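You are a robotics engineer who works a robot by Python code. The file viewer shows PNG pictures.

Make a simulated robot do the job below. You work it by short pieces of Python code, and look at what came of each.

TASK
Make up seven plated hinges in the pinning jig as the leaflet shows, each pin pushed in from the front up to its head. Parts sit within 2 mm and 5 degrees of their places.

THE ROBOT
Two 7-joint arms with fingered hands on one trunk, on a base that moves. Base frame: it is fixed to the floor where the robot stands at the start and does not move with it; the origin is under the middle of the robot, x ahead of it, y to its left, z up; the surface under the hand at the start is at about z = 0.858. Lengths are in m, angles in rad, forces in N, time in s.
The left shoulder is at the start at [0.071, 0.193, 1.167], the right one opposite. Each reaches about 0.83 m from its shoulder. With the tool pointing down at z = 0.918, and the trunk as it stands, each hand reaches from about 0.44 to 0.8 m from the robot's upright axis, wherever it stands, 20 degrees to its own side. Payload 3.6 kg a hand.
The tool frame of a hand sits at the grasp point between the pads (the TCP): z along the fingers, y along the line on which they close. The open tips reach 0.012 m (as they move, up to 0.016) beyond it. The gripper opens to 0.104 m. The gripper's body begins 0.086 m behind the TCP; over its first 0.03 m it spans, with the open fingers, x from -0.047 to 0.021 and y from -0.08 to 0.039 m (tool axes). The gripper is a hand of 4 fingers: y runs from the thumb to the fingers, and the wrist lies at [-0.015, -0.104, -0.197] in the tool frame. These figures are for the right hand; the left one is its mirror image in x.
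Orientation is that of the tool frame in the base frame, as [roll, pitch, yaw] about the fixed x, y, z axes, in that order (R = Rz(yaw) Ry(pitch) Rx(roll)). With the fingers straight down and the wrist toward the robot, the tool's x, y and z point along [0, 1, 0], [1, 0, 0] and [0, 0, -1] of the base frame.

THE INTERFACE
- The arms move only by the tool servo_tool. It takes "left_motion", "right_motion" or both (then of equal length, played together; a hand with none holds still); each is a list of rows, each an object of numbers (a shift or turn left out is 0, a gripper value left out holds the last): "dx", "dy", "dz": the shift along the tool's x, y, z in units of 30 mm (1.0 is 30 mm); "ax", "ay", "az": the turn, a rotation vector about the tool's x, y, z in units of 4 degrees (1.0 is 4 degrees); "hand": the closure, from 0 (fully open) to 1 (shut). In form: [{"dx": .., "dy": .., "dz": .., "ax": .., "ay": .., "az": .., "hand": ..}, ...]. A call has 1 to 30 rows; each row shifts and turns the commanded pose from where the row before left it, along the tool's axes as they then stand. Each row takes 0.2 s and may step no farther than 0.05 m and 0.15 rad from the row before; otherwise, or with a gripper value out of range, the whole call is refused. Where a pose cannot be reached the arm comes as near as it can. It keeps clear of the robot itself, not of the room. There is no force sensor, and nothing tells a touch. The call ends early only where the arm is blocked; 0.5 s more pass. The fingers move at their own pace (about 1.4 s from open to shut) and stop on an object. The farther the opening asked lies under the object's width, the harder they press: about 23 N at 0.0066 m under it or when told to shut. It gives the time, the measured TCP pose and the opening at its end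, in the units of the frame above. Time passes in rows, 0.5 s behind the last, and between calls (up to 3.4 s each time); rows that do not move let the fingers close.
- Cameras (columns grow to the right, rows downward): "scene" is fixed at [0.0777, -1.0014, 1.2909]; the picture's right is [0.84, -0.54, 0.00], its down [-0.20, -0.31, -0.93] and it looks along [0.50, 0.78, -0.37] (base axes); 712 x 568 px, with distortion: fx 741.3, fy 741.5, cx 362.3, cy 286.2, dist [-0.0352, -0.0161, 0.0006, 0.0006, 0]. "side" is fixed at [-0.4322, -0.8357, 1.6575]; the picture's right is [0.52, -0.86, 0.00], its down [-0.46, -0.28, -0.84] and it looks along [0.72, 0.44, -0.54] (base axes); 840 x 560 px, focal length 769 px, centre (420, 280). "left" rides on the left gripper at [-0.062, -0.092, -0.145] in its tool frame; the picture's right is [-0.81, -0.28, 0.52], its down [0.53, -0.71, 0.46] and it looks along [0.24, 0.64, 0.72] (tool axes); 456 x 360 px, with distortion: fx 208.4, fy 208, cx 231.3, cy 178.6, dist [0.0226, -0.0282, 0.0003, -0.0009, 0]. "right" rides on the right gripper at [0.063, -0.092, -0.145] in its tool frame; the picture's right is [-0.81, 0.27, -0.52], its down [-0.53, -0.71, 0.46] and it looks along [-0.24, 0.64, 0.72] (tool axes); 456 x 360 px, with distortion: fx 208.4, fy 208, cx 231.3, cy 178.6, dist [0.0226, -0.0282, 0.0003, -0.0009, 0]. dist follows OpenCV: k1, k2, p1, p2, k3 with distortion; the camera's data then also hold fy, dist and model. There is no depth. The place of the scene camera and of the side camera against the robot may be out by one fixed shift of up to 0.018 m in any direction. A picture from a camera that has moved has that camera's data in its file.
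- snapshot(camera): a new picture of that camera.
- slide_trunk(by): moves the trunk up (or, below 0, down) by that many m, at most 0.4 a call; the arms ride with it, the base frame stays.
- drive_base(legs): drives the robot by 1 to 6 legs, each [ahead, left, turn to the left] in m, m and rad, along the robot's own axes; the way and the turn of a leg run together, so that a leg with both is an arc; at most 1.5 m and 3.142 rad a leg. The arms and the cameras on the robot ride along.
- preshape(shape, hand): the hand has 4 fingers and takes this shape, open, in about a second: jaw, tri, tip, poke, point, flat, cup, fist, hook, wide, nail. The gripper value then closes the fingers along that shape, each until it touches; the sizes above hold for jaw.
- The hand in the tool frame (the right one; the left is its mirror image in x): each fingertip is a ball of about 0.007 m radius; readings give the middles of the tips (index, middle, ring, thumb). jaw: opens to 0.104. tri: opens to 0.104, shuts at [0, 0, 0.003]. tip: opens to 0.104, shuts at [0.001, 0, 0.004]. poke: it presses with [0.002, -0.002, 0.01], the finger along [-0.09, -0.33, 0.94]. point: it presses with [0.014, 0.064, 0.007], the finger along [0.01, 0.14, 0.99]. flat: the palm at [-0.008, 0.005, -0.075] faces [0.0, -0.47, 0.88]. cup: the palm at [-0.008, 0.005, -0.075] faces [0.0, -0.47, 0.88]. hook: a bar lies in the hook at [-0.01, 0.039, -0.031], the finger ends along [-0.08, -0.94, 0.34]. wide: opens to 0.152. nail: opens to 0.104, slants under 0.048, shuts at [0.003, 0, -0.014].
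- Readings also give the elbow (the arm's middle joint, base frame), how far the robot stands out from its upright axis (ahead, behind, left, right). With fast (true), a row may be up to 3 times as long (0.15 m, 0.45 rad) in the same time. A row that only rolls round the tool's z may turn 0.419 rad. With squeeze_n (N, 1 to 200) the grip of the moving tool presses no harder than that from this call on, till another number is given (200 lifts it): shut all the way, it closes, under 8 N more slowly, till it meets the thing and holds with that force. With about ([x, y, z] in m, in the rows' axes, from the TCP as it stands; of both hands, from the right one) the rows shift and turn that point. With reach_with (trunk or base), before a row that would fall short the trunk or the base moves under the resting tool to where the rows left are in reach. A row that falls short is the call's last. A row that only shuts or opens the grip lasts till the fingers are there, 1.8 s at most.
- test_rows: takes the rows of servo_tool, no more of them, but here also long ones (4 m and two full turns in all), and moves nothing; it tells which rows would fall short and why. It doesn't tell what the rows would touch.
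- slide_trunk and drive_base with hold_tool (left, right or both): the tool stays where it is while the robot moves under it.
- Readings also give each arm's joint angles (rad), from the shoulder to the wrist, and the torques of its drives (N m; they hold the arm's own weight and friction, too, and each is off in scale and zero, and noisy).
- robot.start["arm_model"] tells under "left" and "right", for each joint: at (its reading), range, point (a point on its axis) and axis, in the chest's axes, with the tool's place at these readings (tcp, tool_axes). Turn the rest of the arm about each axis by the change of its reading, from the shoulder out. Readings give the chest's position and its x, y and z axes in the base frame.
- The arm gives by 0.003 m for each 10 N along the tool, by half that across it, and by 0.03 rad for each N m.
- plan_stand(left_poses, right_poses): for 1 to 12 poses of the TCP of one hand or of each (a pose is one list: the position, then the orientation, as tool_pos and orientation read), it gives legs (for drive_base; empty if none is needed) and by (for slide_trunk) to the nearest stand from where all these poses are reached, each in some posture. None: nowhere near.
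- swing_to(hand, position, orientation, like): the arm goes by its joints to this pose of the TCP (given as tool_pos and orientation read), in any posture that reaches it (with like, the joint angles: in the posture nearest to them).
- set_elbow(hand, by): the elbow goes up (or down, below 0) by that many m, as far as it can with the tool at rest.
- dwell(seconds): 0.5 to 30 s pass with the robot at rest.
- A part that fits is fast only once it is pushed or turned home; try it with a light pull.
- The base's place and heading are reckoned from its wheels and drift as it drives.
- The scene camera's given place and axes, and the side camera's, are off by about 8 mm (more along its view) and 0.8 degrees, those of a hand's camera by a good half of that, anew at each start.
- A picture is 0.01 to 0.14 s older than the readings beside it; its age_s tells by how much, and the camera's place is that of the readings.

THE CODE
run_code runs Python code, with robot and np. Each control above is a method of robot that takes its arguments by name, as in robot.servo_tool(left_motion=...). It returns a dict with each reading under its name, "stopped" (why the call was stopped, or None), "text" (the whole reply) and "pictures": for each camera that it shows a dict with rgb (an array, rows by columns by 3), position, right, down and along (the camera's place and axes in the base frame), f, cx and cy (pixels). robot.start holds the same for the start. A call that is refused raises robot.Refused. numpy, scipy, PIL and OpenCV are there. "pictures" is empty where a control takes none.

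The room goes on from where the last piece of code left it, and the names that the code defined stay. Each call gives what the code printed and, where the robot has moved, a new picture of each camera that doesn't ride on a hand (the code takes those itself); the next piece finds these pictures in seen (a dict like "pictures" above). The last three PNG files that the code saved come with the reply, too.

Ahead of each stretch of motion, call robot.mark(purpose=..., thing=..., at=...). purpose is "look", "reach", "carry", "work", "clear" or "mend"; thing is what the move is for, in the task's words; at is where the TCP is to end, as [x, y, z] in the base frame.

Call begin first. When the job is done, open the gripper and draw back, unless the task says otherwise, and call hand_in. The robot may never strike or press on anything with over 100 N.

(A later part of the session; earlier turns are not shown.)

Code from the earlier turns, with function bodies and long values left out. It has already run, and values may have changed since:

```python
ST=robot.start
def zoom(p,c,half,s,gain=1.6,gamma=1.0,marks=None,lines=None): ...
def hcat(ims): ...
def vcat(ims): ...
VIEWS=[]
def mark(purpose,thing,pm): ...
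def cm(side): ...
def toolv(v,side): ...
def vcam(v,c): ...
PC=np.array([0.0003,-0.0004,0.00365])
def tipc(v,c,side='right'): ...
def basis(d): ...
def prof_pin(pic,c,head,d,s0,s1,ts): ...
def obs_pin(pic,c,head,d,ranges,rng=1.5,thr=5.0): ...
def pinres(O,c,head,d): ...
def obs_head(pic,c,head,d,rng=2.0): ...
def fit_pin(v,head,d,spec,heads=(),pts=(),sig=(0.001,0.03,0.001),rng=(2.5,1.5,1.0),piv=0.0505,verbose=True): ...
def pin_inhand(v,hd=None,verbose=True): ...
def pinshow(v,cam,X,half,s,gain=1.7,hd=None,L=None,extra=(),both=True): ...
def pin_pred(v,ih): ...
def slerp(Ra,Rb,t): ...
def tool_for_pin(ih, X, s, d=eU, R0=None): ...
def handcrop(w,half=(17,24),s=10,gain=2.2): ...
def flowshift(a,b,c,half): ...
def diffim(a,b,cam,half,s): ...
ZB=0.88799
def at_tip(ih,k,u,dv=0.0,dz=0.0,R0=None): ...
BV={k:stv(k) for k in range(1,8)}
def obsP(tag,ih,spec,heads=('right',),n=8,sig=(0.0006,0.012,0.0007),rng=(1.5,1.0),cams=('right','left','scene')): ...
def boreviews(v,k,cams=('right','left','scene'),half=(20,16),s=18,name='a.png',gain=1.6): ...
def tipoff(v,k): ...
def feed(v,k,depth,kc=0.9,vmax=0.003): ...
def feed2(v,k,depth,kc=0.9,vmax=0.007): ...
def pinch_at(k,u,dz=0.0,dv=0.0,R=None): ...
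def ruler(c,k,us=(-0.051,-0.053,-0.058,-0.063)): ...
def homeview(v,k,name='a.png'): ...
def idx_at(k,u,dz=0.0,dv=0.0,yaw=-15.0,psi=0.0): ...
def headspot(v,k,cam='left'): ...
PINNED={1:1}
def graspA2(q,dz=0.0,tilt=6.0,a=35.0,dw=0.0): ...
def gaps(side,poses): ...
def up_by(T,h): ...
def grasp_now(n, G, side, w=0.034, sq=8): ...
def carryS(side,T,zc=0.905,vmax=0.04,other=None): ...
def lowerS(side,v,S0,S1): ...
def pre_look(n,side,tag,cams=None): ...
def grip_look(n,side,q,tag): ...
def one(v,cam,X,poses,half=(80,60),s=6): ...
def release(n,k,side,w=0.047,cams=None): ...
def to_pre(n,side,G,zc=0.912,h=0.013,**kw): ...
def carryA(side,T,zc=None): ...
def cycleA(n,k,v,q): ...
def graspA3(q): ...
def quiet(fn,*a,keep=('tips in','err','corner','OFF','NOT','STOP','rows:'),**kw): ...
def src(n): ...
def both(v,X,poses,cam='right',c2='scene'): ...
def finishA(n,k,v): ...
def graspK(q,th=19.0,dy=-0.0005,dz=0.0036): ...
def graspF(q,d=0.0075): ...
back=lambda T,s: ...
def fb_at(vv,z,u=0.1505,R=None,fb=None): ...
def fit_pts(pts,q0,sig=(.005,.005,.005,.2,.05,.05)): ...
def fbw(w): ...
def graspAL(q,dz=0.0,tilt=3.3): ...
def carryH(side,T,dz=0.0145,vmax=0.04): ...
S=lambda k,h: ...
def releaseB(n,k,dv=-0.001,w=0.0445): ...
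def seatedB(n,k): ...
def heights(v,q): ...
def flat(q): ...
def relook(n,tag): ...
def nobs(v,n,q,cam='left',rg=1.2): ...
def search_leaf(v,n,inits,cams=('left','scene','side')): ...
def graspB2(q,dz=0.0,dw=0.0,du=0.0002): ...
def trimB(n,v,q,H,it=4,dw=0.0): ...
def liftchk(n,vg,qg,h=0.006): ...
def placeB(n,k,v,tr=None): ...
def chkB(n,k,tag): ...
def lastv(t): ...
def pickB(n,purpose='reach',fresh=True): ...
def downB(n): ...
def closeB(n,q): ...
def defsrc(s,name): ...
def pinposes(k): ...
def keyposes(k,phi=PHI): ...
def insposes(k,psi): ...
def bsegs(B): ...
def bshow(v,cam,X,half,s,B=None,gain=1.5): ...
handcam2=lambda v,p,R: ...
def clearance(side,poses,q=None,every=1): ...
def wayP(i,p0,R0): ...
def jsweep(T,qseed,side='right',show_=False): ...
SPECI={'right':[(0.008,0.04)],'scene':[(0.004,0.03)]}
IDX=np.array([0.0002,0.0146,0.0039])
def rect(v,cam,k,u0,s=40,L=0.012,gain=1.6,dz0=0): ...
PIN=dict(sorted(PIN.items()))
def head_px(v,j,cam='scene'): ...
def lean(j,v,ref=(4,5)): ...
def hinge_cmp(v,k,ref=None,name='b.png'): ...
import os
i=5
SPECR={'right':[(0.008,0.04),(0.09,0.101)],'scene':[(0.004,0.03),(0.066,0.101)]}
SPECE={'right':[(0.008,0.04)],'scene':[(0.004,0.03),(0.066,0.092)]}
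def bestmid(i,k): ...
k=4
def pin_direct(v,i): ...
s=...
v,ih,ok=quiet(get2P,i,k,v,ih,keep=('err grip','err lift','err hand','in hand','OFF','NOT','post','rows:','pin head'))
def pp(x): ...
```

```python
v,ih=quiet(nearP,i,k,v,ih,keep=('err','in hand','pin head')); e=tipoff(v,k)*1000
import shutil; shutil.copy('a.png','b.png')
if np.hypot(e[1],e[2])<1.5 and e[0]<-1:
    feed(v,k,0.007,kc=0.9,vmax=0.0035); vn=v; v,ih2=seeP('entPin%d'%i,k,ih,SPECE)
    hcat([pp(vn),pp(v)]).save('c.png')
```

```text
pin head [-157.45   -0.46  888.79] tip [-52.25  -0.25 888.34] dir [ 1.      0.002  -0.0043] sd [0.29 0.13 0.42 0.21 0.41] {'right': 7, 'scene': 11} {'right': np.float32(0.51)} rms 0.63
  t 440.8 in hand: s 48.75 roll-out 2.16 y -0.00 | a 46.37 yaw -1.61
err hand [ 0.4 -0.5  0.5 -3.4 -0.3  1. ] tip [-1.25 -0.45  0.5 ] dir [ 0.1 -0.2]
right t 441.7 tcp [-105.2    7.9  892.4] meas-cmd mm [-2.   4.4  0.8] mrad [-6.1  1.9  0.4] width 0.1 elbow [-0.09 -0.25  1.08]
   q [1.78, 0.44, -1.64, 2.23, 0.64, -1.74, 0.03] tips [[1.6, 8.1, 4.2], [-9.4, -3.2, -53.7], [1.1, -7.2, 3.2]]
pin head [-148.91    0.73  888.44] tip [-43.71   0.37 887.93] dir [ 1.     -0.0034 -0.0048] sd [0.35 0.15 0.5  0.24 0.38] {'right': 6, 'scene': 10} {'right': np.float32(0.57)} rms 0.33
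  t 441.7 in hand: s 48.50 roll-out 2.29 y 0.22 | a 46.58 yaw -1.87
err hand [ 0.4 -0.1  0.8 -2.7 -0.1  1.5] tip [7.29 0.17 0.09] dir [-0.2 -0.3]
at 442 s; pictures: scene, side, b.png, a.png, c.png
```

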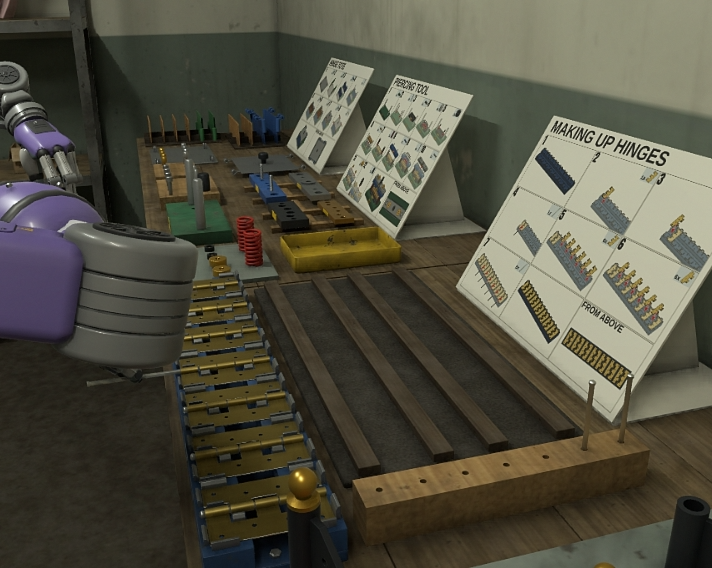

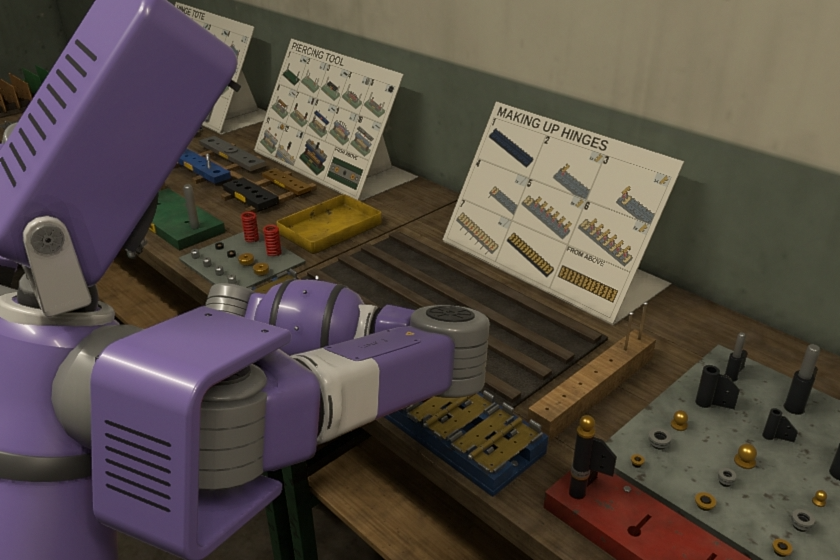

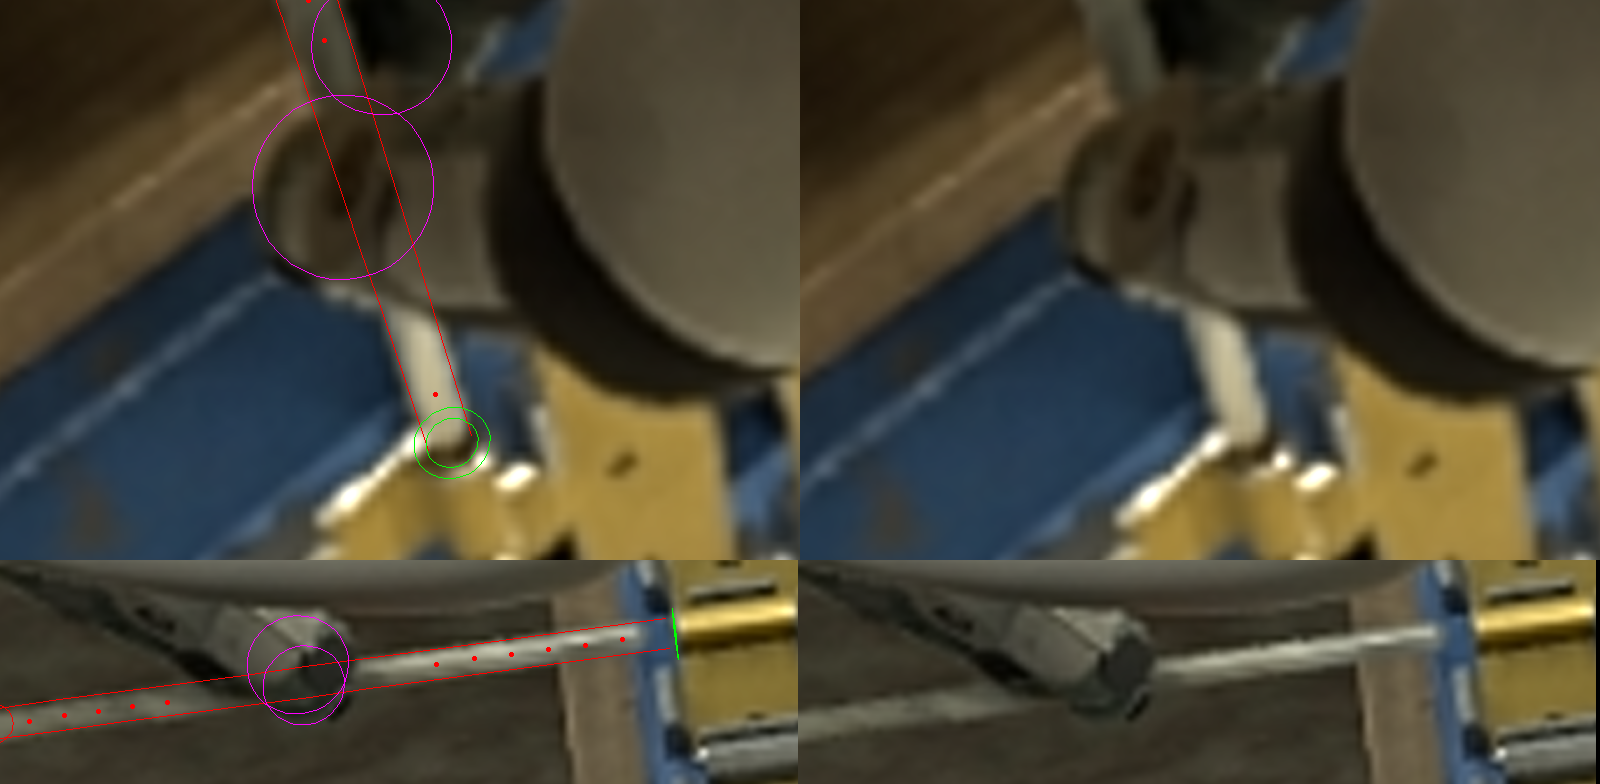

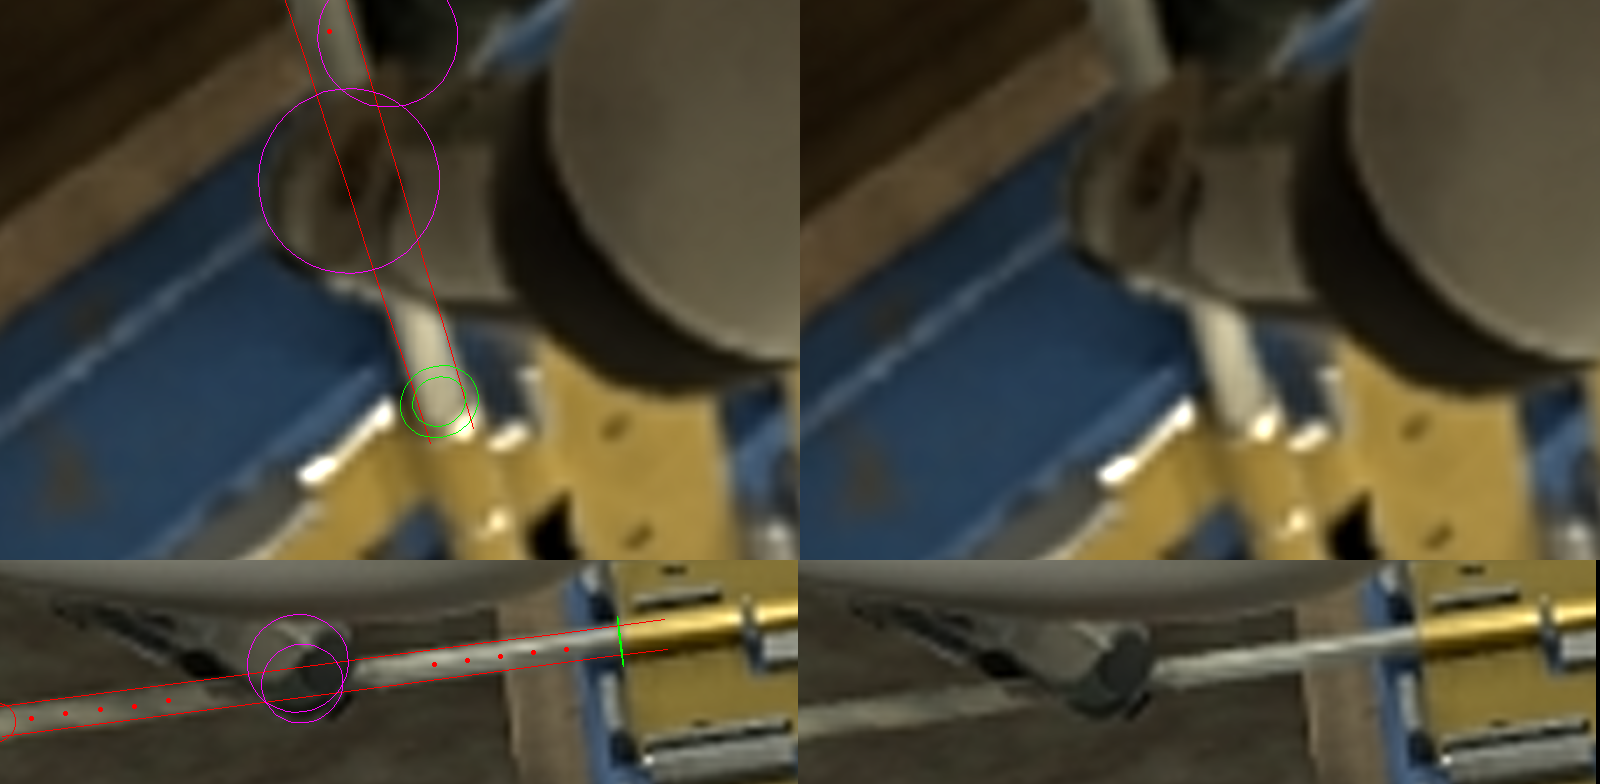

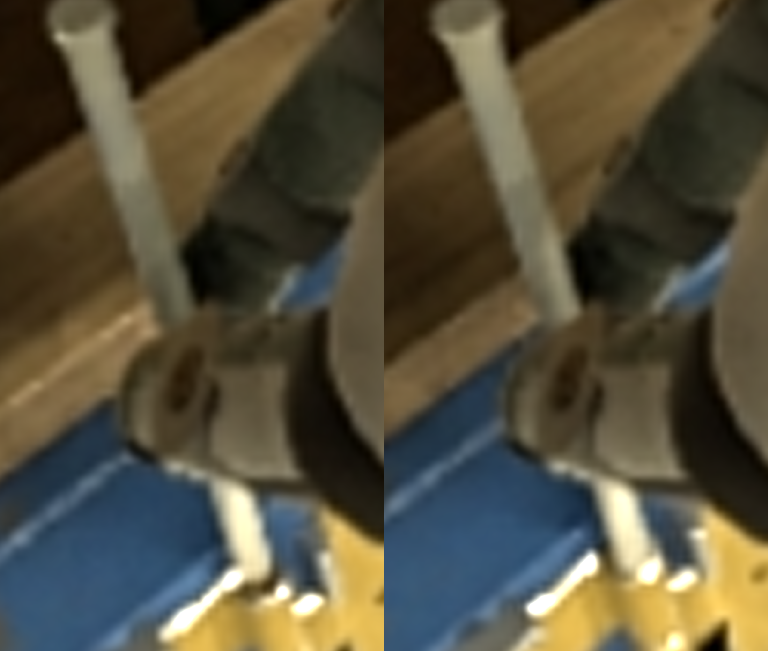

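```python
i,k=5,4
mark('work','pin',cm('right')[0]+[0.031,0,0])
r=feed2(v,k,0.038,kc=0.7)
v,ih3=seeP('inPin5',k,ih2,SPECI)
print(np.round(v['pin'][0]*1000,1), sval(ih3), sval(ih2), np.round(toolv(v,'right')[0]*1000,1))
print(headpos(v,k,-0.120,rg=0.008))
```

```text
right t 443.8 tcp [-76.    7.8 894.5] meas-cmd mm [-3.4  4.6  3.1] mrad [-4.2  1.9  0.5] width 0.1 elbow [-0.09 -0.26  1.09]
   q [1.8, 0.48, -1.64, 2.16, 0.66, -1.65, -0.04] tips [[1.1, 7.2, 4.6], [-9.4, -3.2, -53.7], [1.1, -7.2, 3.2]]
pin head [-119.5     1.77  888.17] tip [-14.31   0.47 888.08] dir [ 0.9999 -0.0124 -0.0008] sd [0.38 0.29 0.52 0.44 0.39] {'right': 6, 'scene': 5} {'right': np.float32(0.42)} rms 0.38
  t 443.8 in hand: s 49.26 roll-out 2.26 y 0.26 | a 46.83 yaw -2.35
err hand [-0.1  0.7  1.  -1.8 -2.9  1.9] tip [36.69  0.27  0.24] dir [-0.7 -0. ]
[-119.5    1.6  888.3] 49.2647559744762 48.50368380062626 [-72.7   3.9 892.3]
(np.float64(-117.5), 65)
at 444 s; pictures: scene, side, a.png
```

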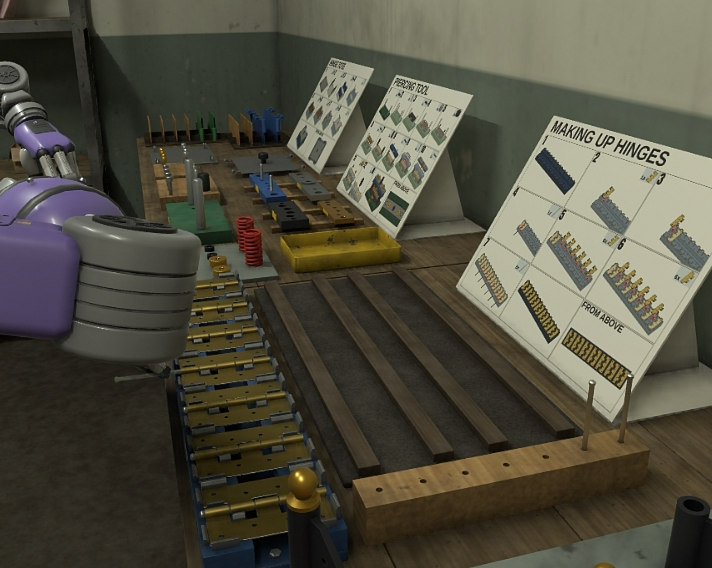

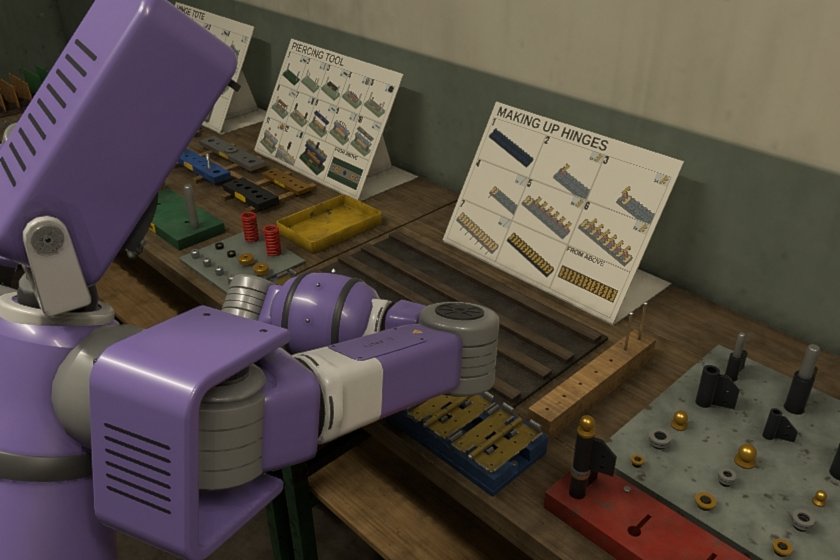

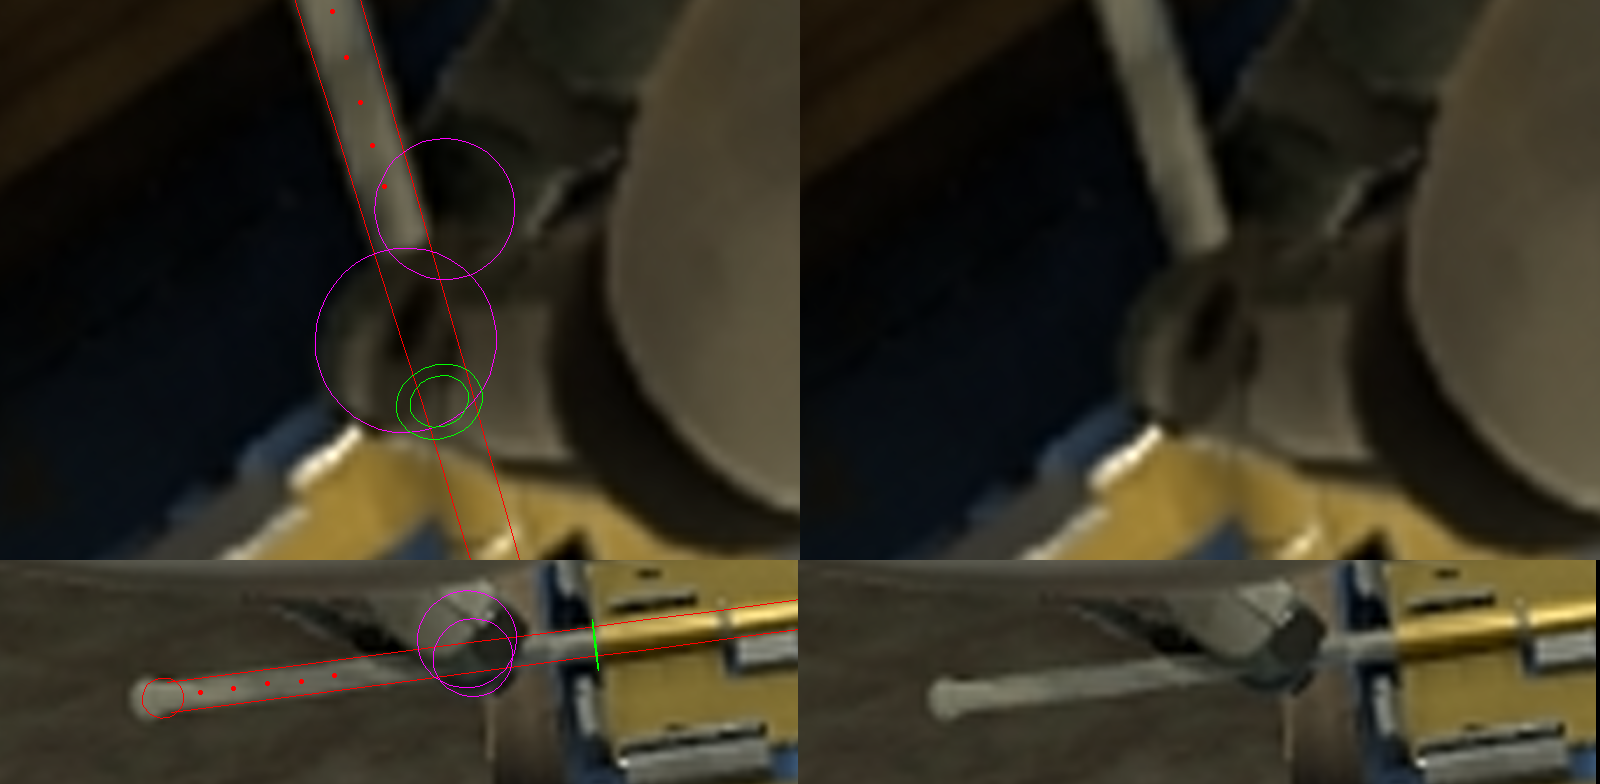

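```python
v['pin']=(v['pin'][0]+[-0.0012,0,0],v['pin'][1])
v=quiet(behindP,i,k,v,keep=('err','OFF'))
h,d=v['pin']; p,R=toolv(v,'right'); X=p+R@IDX
print(np.round((h-[0,BV[k],ZB])*1000,1),np.round((X-h)*1000,1))
```

```text
err behind head [-122.    -0.2   -1.8] index [-135.6   -0.6   -1.7] [-0.9 14.7  4.2] width 0.0136
[-122.    -0.2   -1.8] [-13.5  -0.4   0.1]
at 447 s; pictures: scene, side, a.png
```

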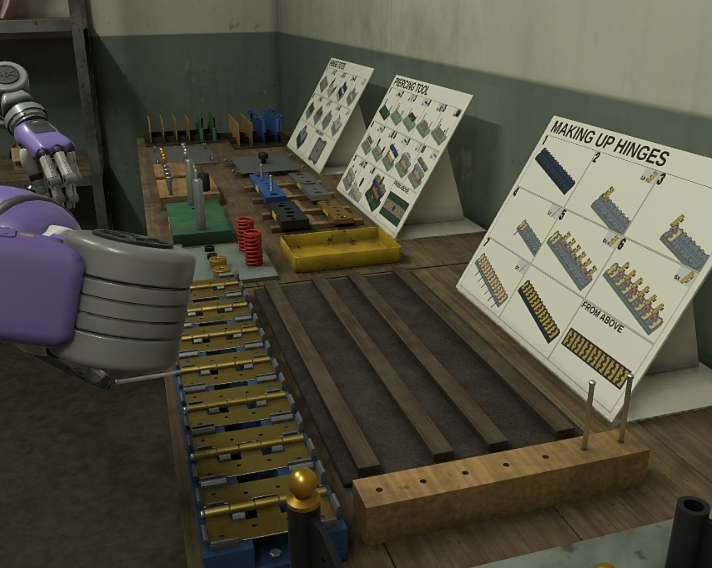

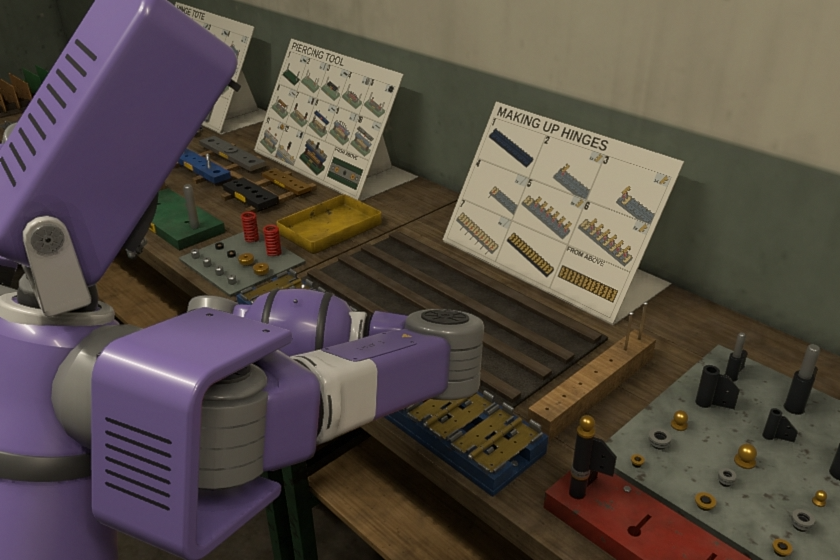

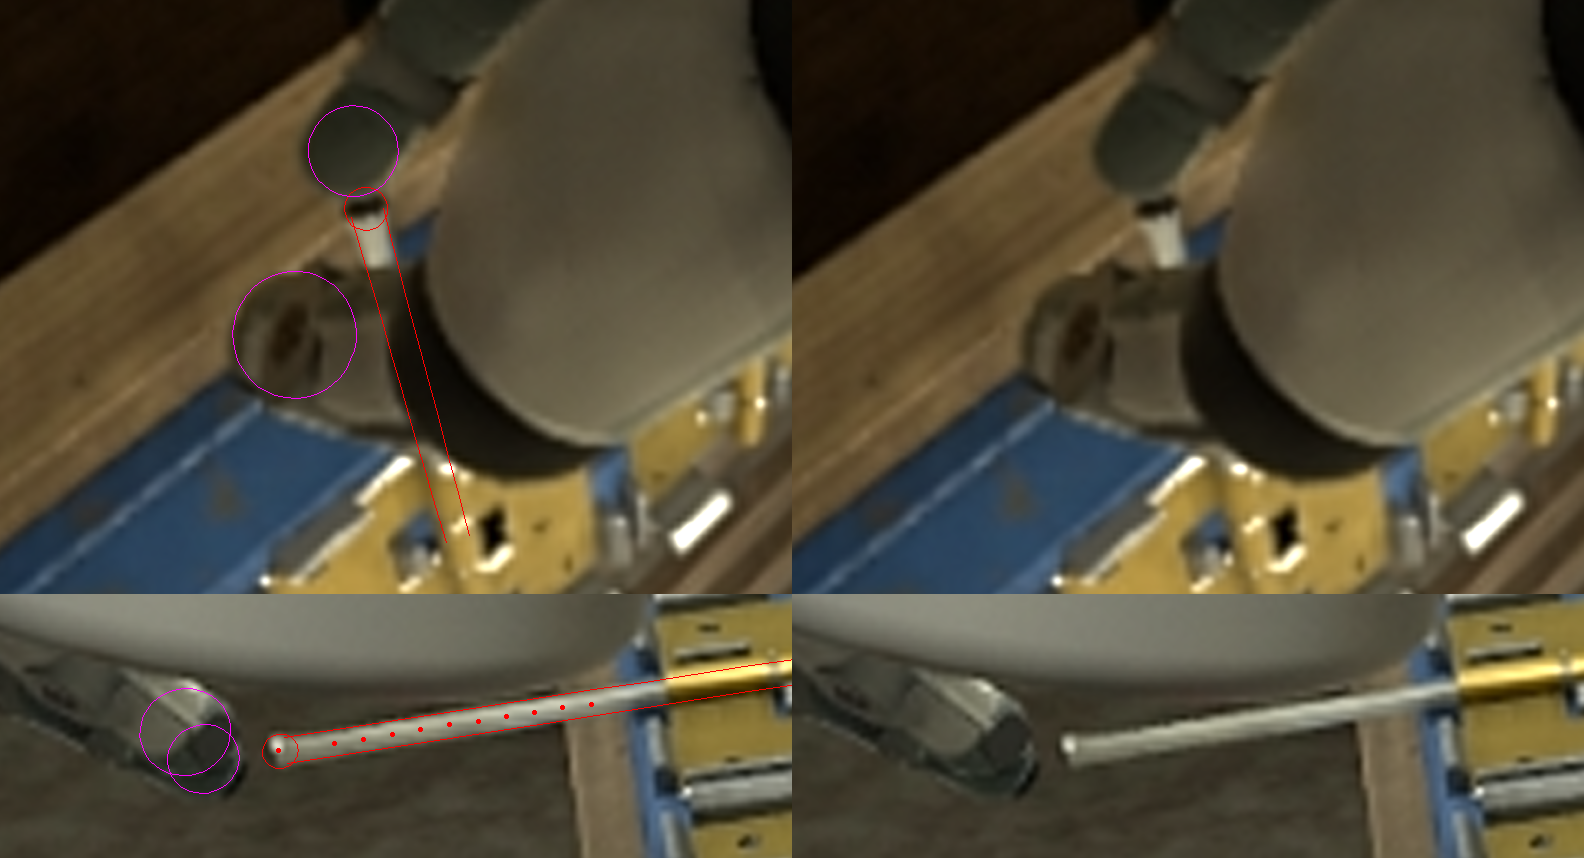

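```python
v,ok=quiet(finish2P,i,k,v,keep=('err','OFF')); print(ok, headpos(v,k,-0.055,rg=0.004))
```

```text
err pushPin5 index [-75.4   0.5   1. ] lag [-0.9  0.5  0.5] [17.23, 0.0, 8.19, 2.07, -0.71, -0.37, -0.11]
err head (np.float64(-63.1), 73)
err homePin5 index [-60.1   0.5   4.1] lag [-0.1  0.2  0.1] [17.47, -0.03, 8.33, 1.11, -0.67, 0.01, -0.25]
True (np.float64(-52.0), 30)
at 450 s; pictures: scene, side, b.png, a.png
```

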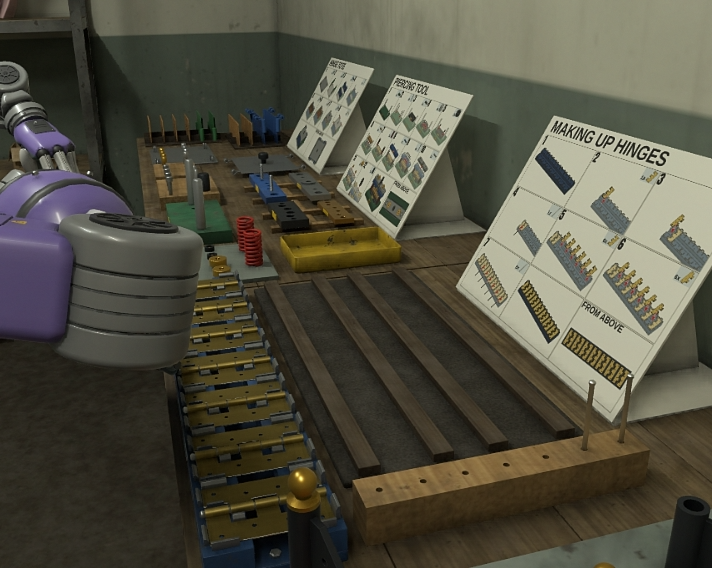

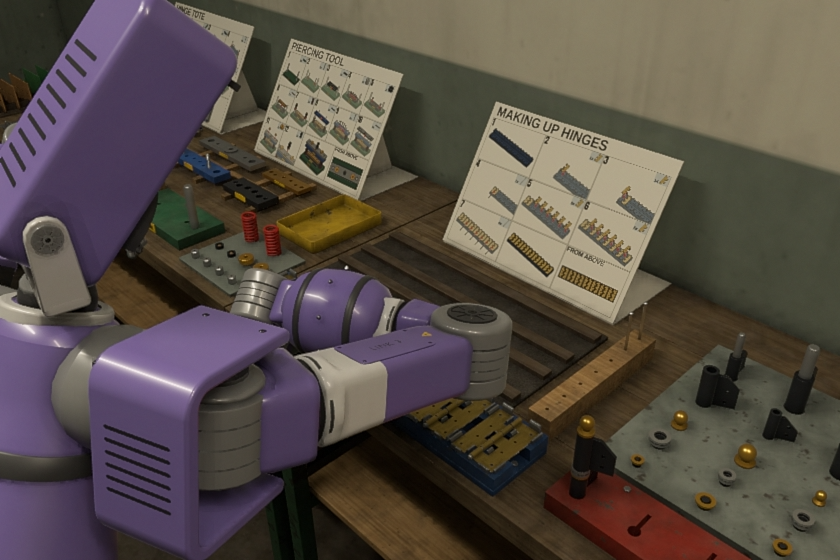

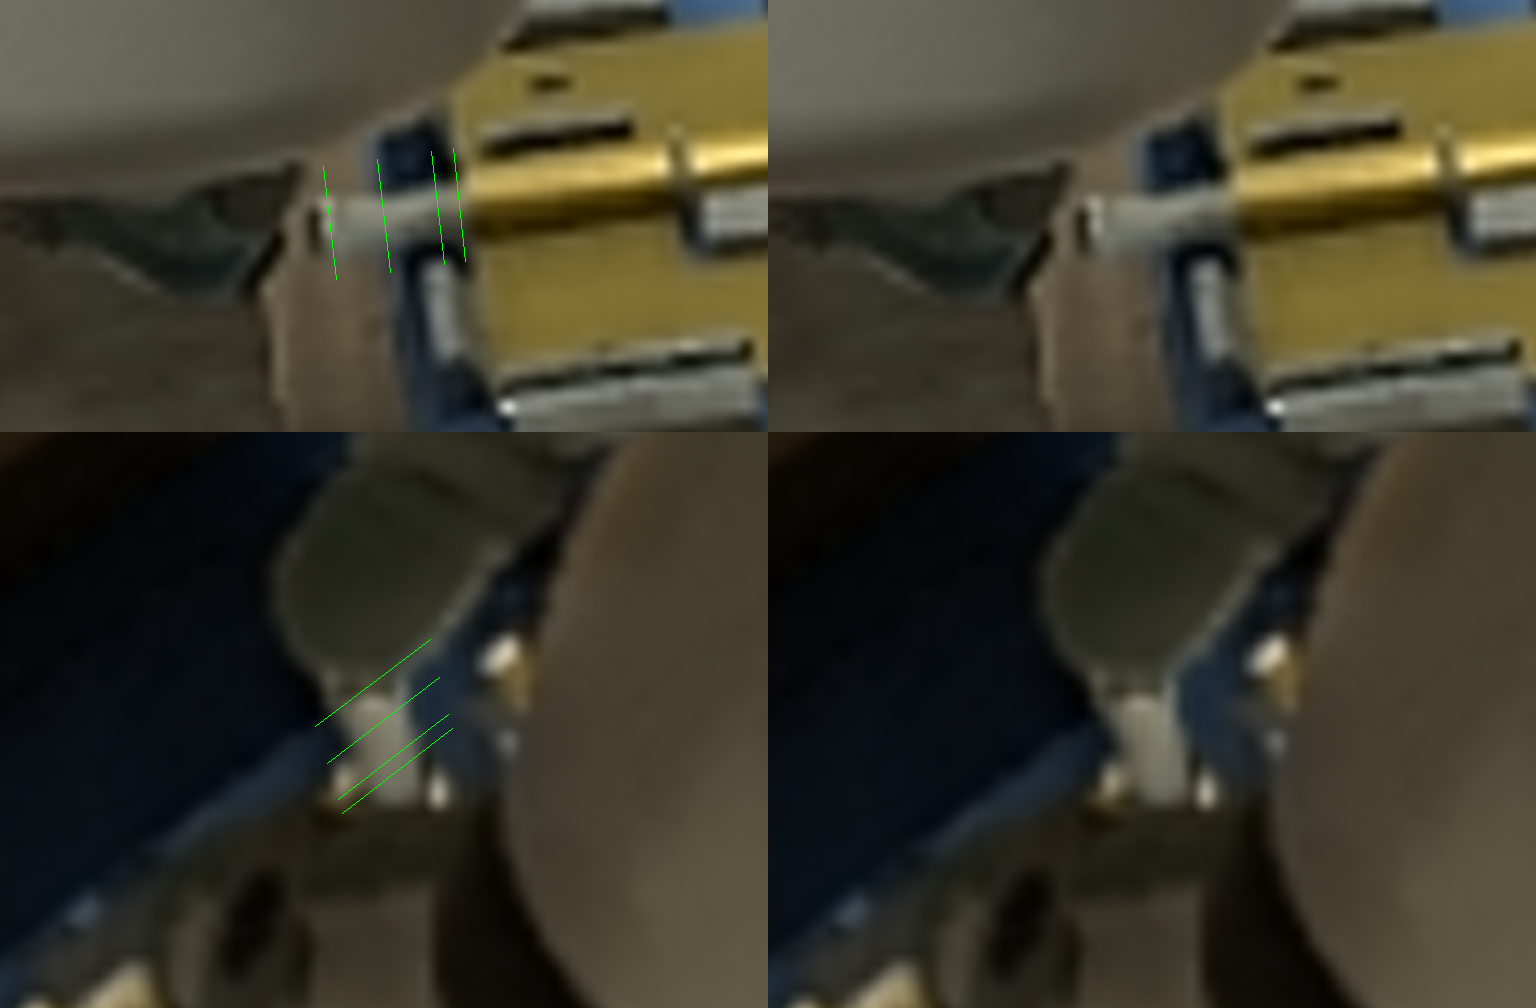

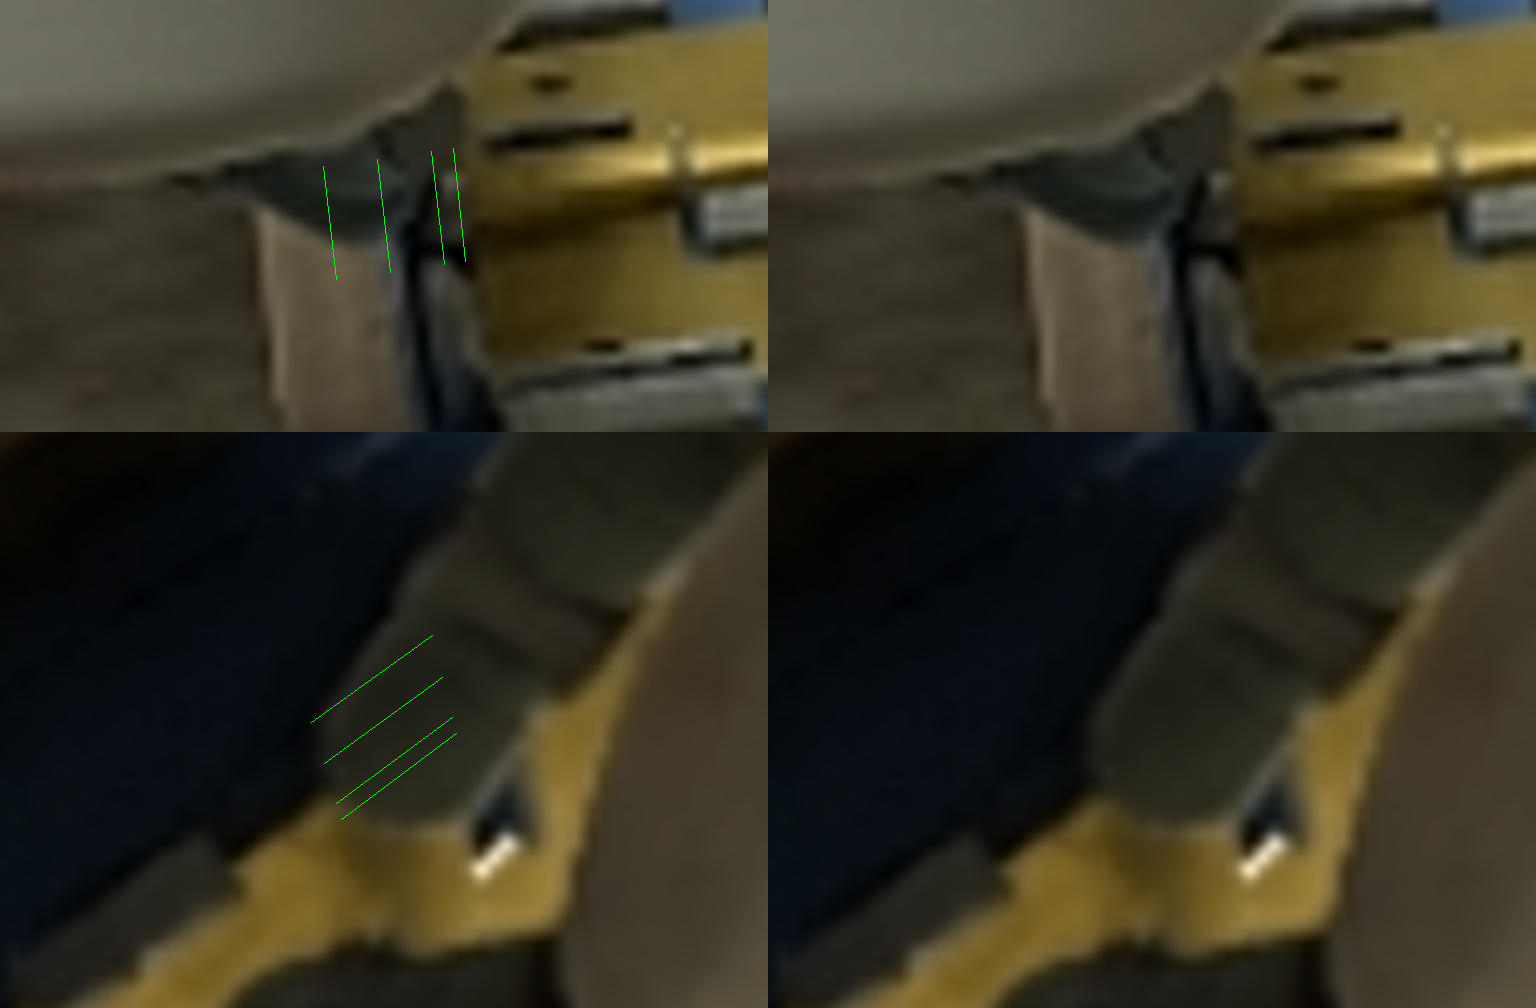

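```python
PINNED[4]=5
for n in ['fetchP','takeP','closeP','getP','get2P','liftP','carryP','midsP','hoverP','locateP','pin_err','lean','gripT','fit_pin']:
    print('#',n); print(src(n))
print(PIN)
print(SPECR,SPECE,SPECI)
```

```text
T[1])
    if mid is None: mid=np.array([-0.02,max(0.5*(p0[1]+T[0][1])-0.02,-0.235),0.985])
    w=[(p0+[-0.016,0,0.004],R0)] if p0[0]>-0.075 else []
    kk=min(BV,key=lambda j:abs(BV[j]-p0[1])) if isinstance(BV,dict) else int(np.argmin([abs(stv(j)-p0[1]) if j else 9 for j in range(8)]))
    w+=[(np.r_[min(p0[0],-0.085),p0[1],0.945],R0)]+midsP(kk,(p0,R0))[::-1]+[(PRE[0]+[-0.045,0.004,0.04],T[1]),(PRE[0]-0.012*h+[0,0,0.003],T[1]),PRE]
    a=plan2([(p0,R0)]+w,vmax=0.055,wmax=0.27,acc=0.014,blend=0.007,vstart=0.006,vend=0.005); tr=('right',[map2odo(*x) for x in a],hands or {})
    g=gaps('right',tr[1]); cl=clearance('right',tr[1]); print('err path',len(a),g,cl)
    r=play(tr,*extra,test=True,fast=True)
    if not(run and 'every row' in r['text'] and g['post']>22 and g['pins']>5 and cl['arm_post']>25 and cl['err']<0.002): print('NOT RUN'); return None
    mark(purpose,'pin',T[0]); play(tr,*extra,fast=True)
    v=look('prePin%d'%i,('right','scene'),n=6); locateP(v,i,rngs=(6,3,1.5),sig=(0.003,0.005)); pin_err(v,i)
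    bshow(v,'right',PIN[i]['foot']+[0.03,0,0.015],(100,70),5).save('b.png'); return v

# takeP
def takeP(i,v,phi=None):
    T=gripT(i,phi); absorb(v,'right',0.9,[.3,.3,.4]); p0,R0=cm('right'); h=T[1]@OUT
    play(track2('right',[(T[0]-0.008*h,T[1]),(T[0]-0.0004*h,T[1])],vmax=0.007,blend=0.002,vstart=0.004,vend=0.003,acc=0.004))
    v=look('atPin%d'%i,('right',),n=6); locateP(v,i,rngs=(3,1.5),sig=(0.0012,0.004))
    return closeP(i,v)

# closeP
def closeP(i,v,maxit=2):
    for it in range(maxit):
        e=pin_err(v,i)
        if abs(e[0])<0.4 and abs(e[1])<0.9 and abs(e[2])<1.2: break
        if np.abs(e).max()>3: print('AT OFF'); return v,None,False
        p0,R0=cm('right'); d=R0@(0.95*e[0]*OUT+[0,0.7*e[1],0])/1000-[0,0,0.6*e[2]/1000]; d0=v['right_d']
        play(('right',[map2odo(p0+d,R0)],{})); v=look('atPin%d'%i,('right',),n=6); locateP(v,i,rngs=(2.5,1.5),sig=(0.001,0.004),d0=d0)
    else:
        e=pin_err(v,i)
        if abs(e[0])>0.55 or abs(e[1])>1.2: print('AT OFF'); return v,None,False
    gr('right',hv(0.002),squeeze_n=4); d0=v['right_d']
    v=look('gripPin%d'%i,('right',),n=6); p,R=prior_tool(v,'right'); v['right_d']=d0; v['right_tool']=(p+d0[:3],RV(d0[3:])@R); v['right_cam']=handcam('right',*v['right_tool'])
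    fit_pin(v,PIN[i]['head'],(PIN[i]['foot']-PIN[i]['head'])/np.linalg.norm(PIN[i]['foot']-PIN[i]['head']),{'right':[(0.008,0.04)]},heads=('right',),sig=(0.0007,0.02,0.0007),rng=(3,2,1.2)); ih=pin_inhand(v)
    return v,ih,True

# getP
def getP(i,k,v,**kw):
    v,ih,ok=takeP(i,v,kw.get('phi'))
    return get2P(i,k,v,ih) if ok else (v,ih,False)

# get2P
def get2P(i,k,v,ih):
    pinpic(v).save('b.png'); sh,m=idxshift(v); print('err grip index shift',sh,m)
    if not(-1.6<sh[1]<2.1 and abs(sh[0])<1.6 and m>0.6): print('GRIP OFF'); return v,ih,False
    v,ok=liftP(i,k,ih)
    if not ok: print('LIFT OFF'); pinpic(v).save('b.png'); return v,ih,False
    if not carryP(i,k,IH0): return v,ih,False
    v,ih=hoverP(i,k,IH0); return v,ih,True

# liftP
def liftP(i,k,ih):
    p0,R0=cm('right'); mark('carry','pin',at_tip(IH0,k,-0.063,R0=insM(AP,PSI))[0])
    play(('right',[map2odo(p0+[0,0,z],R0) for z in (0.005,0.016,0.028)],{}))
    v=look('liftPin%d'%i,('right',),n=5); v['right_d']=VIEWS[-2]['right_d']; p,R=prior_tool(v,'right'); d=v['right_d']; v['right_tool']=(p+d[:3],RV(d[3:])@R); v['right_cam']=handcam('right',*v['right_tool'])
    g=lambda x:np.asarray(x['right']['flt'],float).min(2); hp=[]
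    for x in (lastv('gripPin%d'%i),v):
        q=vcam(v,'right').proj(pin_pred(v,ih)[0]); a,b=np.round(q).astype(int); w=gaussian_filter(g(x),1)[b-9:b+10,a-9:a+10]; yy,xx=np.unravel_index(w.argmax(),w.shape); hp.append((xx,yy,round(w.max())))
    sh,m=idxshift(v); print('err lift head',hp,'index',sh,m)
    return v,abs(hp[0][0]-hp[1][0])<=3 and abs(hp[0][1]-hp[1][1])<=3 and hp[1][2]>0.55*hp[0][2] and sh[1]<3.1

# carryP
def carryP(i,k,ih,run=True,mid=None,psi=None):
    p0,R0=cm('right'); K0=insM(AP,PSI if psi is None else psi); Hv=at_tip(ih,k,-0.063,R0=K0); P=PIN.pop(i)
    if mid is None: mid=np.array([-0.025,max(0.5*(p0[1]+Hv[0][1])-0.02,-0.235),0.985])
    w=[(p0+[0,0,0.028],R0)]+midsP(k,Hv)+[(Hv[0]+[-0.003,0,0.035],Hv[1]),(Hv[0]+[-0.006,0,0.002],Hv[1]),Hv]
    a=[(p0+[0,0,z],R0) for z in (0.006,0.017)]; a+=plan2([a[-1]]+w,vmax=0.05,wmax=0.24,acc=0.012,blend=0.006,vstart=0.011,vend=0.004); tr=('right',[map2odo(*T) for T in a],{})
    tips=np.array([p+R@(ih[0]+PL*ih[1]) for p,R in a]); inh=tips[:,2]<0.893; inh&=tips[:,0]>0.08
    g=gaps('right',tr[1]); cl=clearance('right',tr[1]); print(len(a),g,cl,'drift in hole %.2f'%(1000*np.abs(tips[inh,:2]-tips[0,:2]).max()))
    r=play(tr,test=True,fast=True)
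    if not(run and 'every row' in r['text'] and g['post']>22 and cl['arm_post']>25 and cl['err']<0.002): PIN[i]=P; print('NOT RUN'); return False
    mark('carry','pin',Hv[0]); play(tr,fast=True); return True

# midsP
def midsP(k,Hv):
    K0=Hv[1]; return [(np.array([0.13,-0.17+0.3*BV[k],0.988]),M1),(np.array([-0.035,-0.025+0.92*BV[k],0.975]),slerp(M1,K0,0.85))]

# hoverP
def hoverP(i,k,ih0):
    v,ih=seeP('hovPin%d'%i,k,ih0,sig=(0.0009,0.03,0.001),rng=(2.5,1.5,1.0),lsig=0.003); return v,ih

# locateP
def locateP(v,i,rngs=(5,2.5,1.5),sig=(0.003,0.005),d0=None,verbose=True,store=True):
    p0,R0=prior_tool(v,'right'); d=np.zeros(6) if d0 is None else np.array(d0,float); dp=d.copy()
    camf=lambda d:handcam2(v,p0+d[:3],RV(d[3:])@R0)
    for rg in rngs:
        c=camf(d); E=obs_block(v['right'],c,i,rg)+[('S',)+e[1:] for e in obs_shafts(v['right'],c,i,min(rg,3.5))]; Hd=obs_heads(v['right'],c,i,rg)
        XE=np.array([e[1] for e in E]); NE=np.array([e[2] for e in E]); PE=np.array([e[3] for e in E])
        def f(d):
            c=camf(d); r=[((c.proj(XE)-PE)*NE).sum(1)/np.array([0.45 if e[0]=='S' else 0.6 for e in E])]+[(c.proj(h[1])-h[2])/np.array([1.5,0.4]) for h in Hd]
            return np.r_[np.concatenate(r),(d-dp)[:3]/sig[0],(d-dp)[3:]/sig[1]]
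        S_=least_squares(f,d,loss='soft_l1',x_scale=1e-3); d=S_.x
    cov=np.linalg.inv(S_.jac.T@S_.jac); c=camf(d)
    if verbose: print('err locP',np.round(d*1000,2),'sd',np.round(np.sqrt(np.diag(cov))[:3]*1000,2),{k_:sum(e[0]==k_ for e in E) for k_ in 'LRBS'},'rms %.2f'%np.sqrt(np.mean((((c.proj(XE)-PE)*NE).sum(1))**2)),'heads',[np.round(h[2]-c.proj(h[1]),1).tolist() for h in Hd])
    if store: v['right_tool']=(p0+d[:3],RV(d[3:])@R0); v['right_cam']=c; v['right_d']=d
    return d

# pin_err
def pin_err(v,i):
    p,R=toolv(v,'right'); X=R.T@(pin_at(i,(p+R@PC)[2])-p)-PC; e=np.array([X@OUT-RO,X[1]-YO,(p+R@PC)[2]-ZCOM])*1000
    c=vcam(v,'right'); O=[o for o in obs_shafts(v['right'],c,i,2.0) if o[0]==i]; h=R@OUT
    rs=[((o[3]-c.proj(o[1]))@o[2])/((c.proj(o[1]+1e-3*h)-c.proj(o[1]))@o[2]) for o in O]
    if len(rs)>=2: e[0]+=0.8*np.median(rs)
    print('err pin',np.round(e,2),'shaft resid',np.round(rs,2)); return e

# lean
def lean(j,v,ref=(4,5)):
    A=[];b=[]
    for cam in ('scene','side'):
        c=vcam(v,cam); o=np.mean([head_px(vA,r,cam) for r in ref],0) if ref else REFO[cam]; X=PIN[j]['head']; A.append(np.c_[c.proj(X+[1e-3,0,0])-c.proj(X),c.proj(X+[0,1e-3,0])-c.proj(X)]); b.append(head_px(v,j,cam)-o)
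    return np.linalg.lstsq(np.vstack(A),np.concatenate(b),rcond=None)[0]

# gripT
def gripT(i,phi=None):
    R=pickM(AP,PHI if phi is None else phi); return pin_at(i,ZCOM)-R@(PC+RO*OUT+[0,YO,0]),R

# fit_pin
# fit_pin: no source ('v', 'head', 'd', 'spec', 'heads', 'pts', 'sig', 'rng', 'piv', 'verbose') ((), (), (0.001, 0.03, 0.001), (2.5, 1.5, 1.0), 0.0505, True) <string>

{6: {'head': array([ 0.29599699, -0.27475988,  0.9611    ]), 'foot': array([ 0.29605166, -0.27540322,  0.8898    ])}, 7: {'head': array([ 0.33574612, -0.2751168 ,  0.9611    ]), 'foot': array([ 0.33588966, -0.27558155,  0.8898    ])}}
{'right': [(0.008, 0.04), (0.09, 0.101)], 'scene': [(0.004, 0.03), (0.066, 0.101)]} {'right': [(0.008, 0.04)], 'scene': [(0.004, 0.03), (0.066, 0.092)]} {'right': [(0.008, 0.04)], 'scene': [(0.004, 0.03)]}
at 450 s; pictures: none, as the robot has not moved
```

```python
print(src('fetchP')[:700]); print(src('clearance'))
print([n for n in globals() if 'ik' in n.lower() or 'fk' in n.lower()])
c=vcam(v,'scene'); print({a:getattr(c,a) for a in vars(c)} if hasattr(c,'__dict__') else c)
for x in VIEWS[-60:]:
    if x.get('tag','').startswith(('hov','home','in','behind')): print(x['tag'],[kk for kk in x.keys()][:14] if x is VIEWS[-1] else '')
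```

```text
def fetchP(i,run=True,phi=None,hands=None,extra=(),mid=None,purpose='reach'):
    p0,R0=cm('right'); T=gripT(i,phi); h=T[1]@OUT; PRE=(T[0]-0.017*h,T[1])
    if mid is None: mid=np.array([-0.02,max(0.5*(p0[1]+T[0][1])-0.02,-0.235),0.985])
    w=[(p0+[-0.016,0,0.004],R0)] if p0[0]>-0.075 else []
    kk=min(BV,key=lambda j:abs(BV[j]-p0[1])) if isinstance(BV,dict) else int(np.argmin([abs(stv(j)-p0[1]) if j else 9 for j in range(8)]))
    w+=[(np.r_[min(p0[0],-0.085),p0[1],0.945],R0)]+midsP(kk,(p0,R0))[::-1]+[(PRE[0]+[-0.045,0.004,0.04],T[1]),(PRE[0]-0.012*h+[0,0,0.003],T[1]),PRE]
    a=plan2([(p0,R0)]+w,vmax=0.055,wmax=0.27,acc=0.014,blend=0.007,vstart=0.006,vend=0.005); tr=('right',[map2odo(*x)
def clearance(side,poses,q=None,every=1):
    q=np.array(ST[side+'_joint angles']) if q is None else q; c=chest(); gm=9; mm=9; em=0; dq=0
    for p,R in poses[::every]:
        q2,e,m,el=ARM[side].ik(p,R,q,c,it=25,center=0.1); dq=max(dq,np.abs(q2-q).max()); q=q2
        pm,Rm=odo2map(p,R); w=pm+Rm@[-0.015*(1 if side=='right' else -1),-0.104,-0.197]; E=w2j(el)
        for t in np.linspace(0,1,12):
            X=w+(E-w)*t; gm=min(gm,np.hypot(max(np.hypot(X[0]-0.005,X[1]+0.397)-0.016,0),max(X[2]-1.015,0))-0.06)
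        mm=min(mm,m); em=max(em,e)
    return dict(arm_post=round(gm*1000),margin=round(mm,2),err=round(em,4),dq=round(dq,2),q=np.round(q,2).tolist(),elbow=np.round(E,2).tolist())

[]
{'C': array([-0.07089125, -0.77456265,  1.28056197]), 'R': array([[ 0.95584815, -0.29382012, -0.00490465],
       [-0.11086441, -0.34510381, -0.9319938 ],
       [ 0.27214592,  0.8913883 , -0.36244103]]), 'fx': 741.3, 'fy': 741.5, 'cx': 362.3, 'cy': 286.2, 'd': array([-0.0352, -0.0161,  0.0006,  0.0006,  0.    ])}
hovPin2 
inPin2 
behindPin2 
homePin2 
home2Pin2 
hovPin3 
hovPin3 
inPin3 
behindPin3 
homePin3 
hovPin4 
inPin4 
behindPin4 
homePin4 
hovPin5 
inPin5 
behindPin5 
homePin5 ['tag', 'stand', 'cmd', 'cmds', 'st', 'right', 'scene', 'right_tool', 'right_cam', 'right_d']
at 450 s; pictures: none, as the robot has not moved
```

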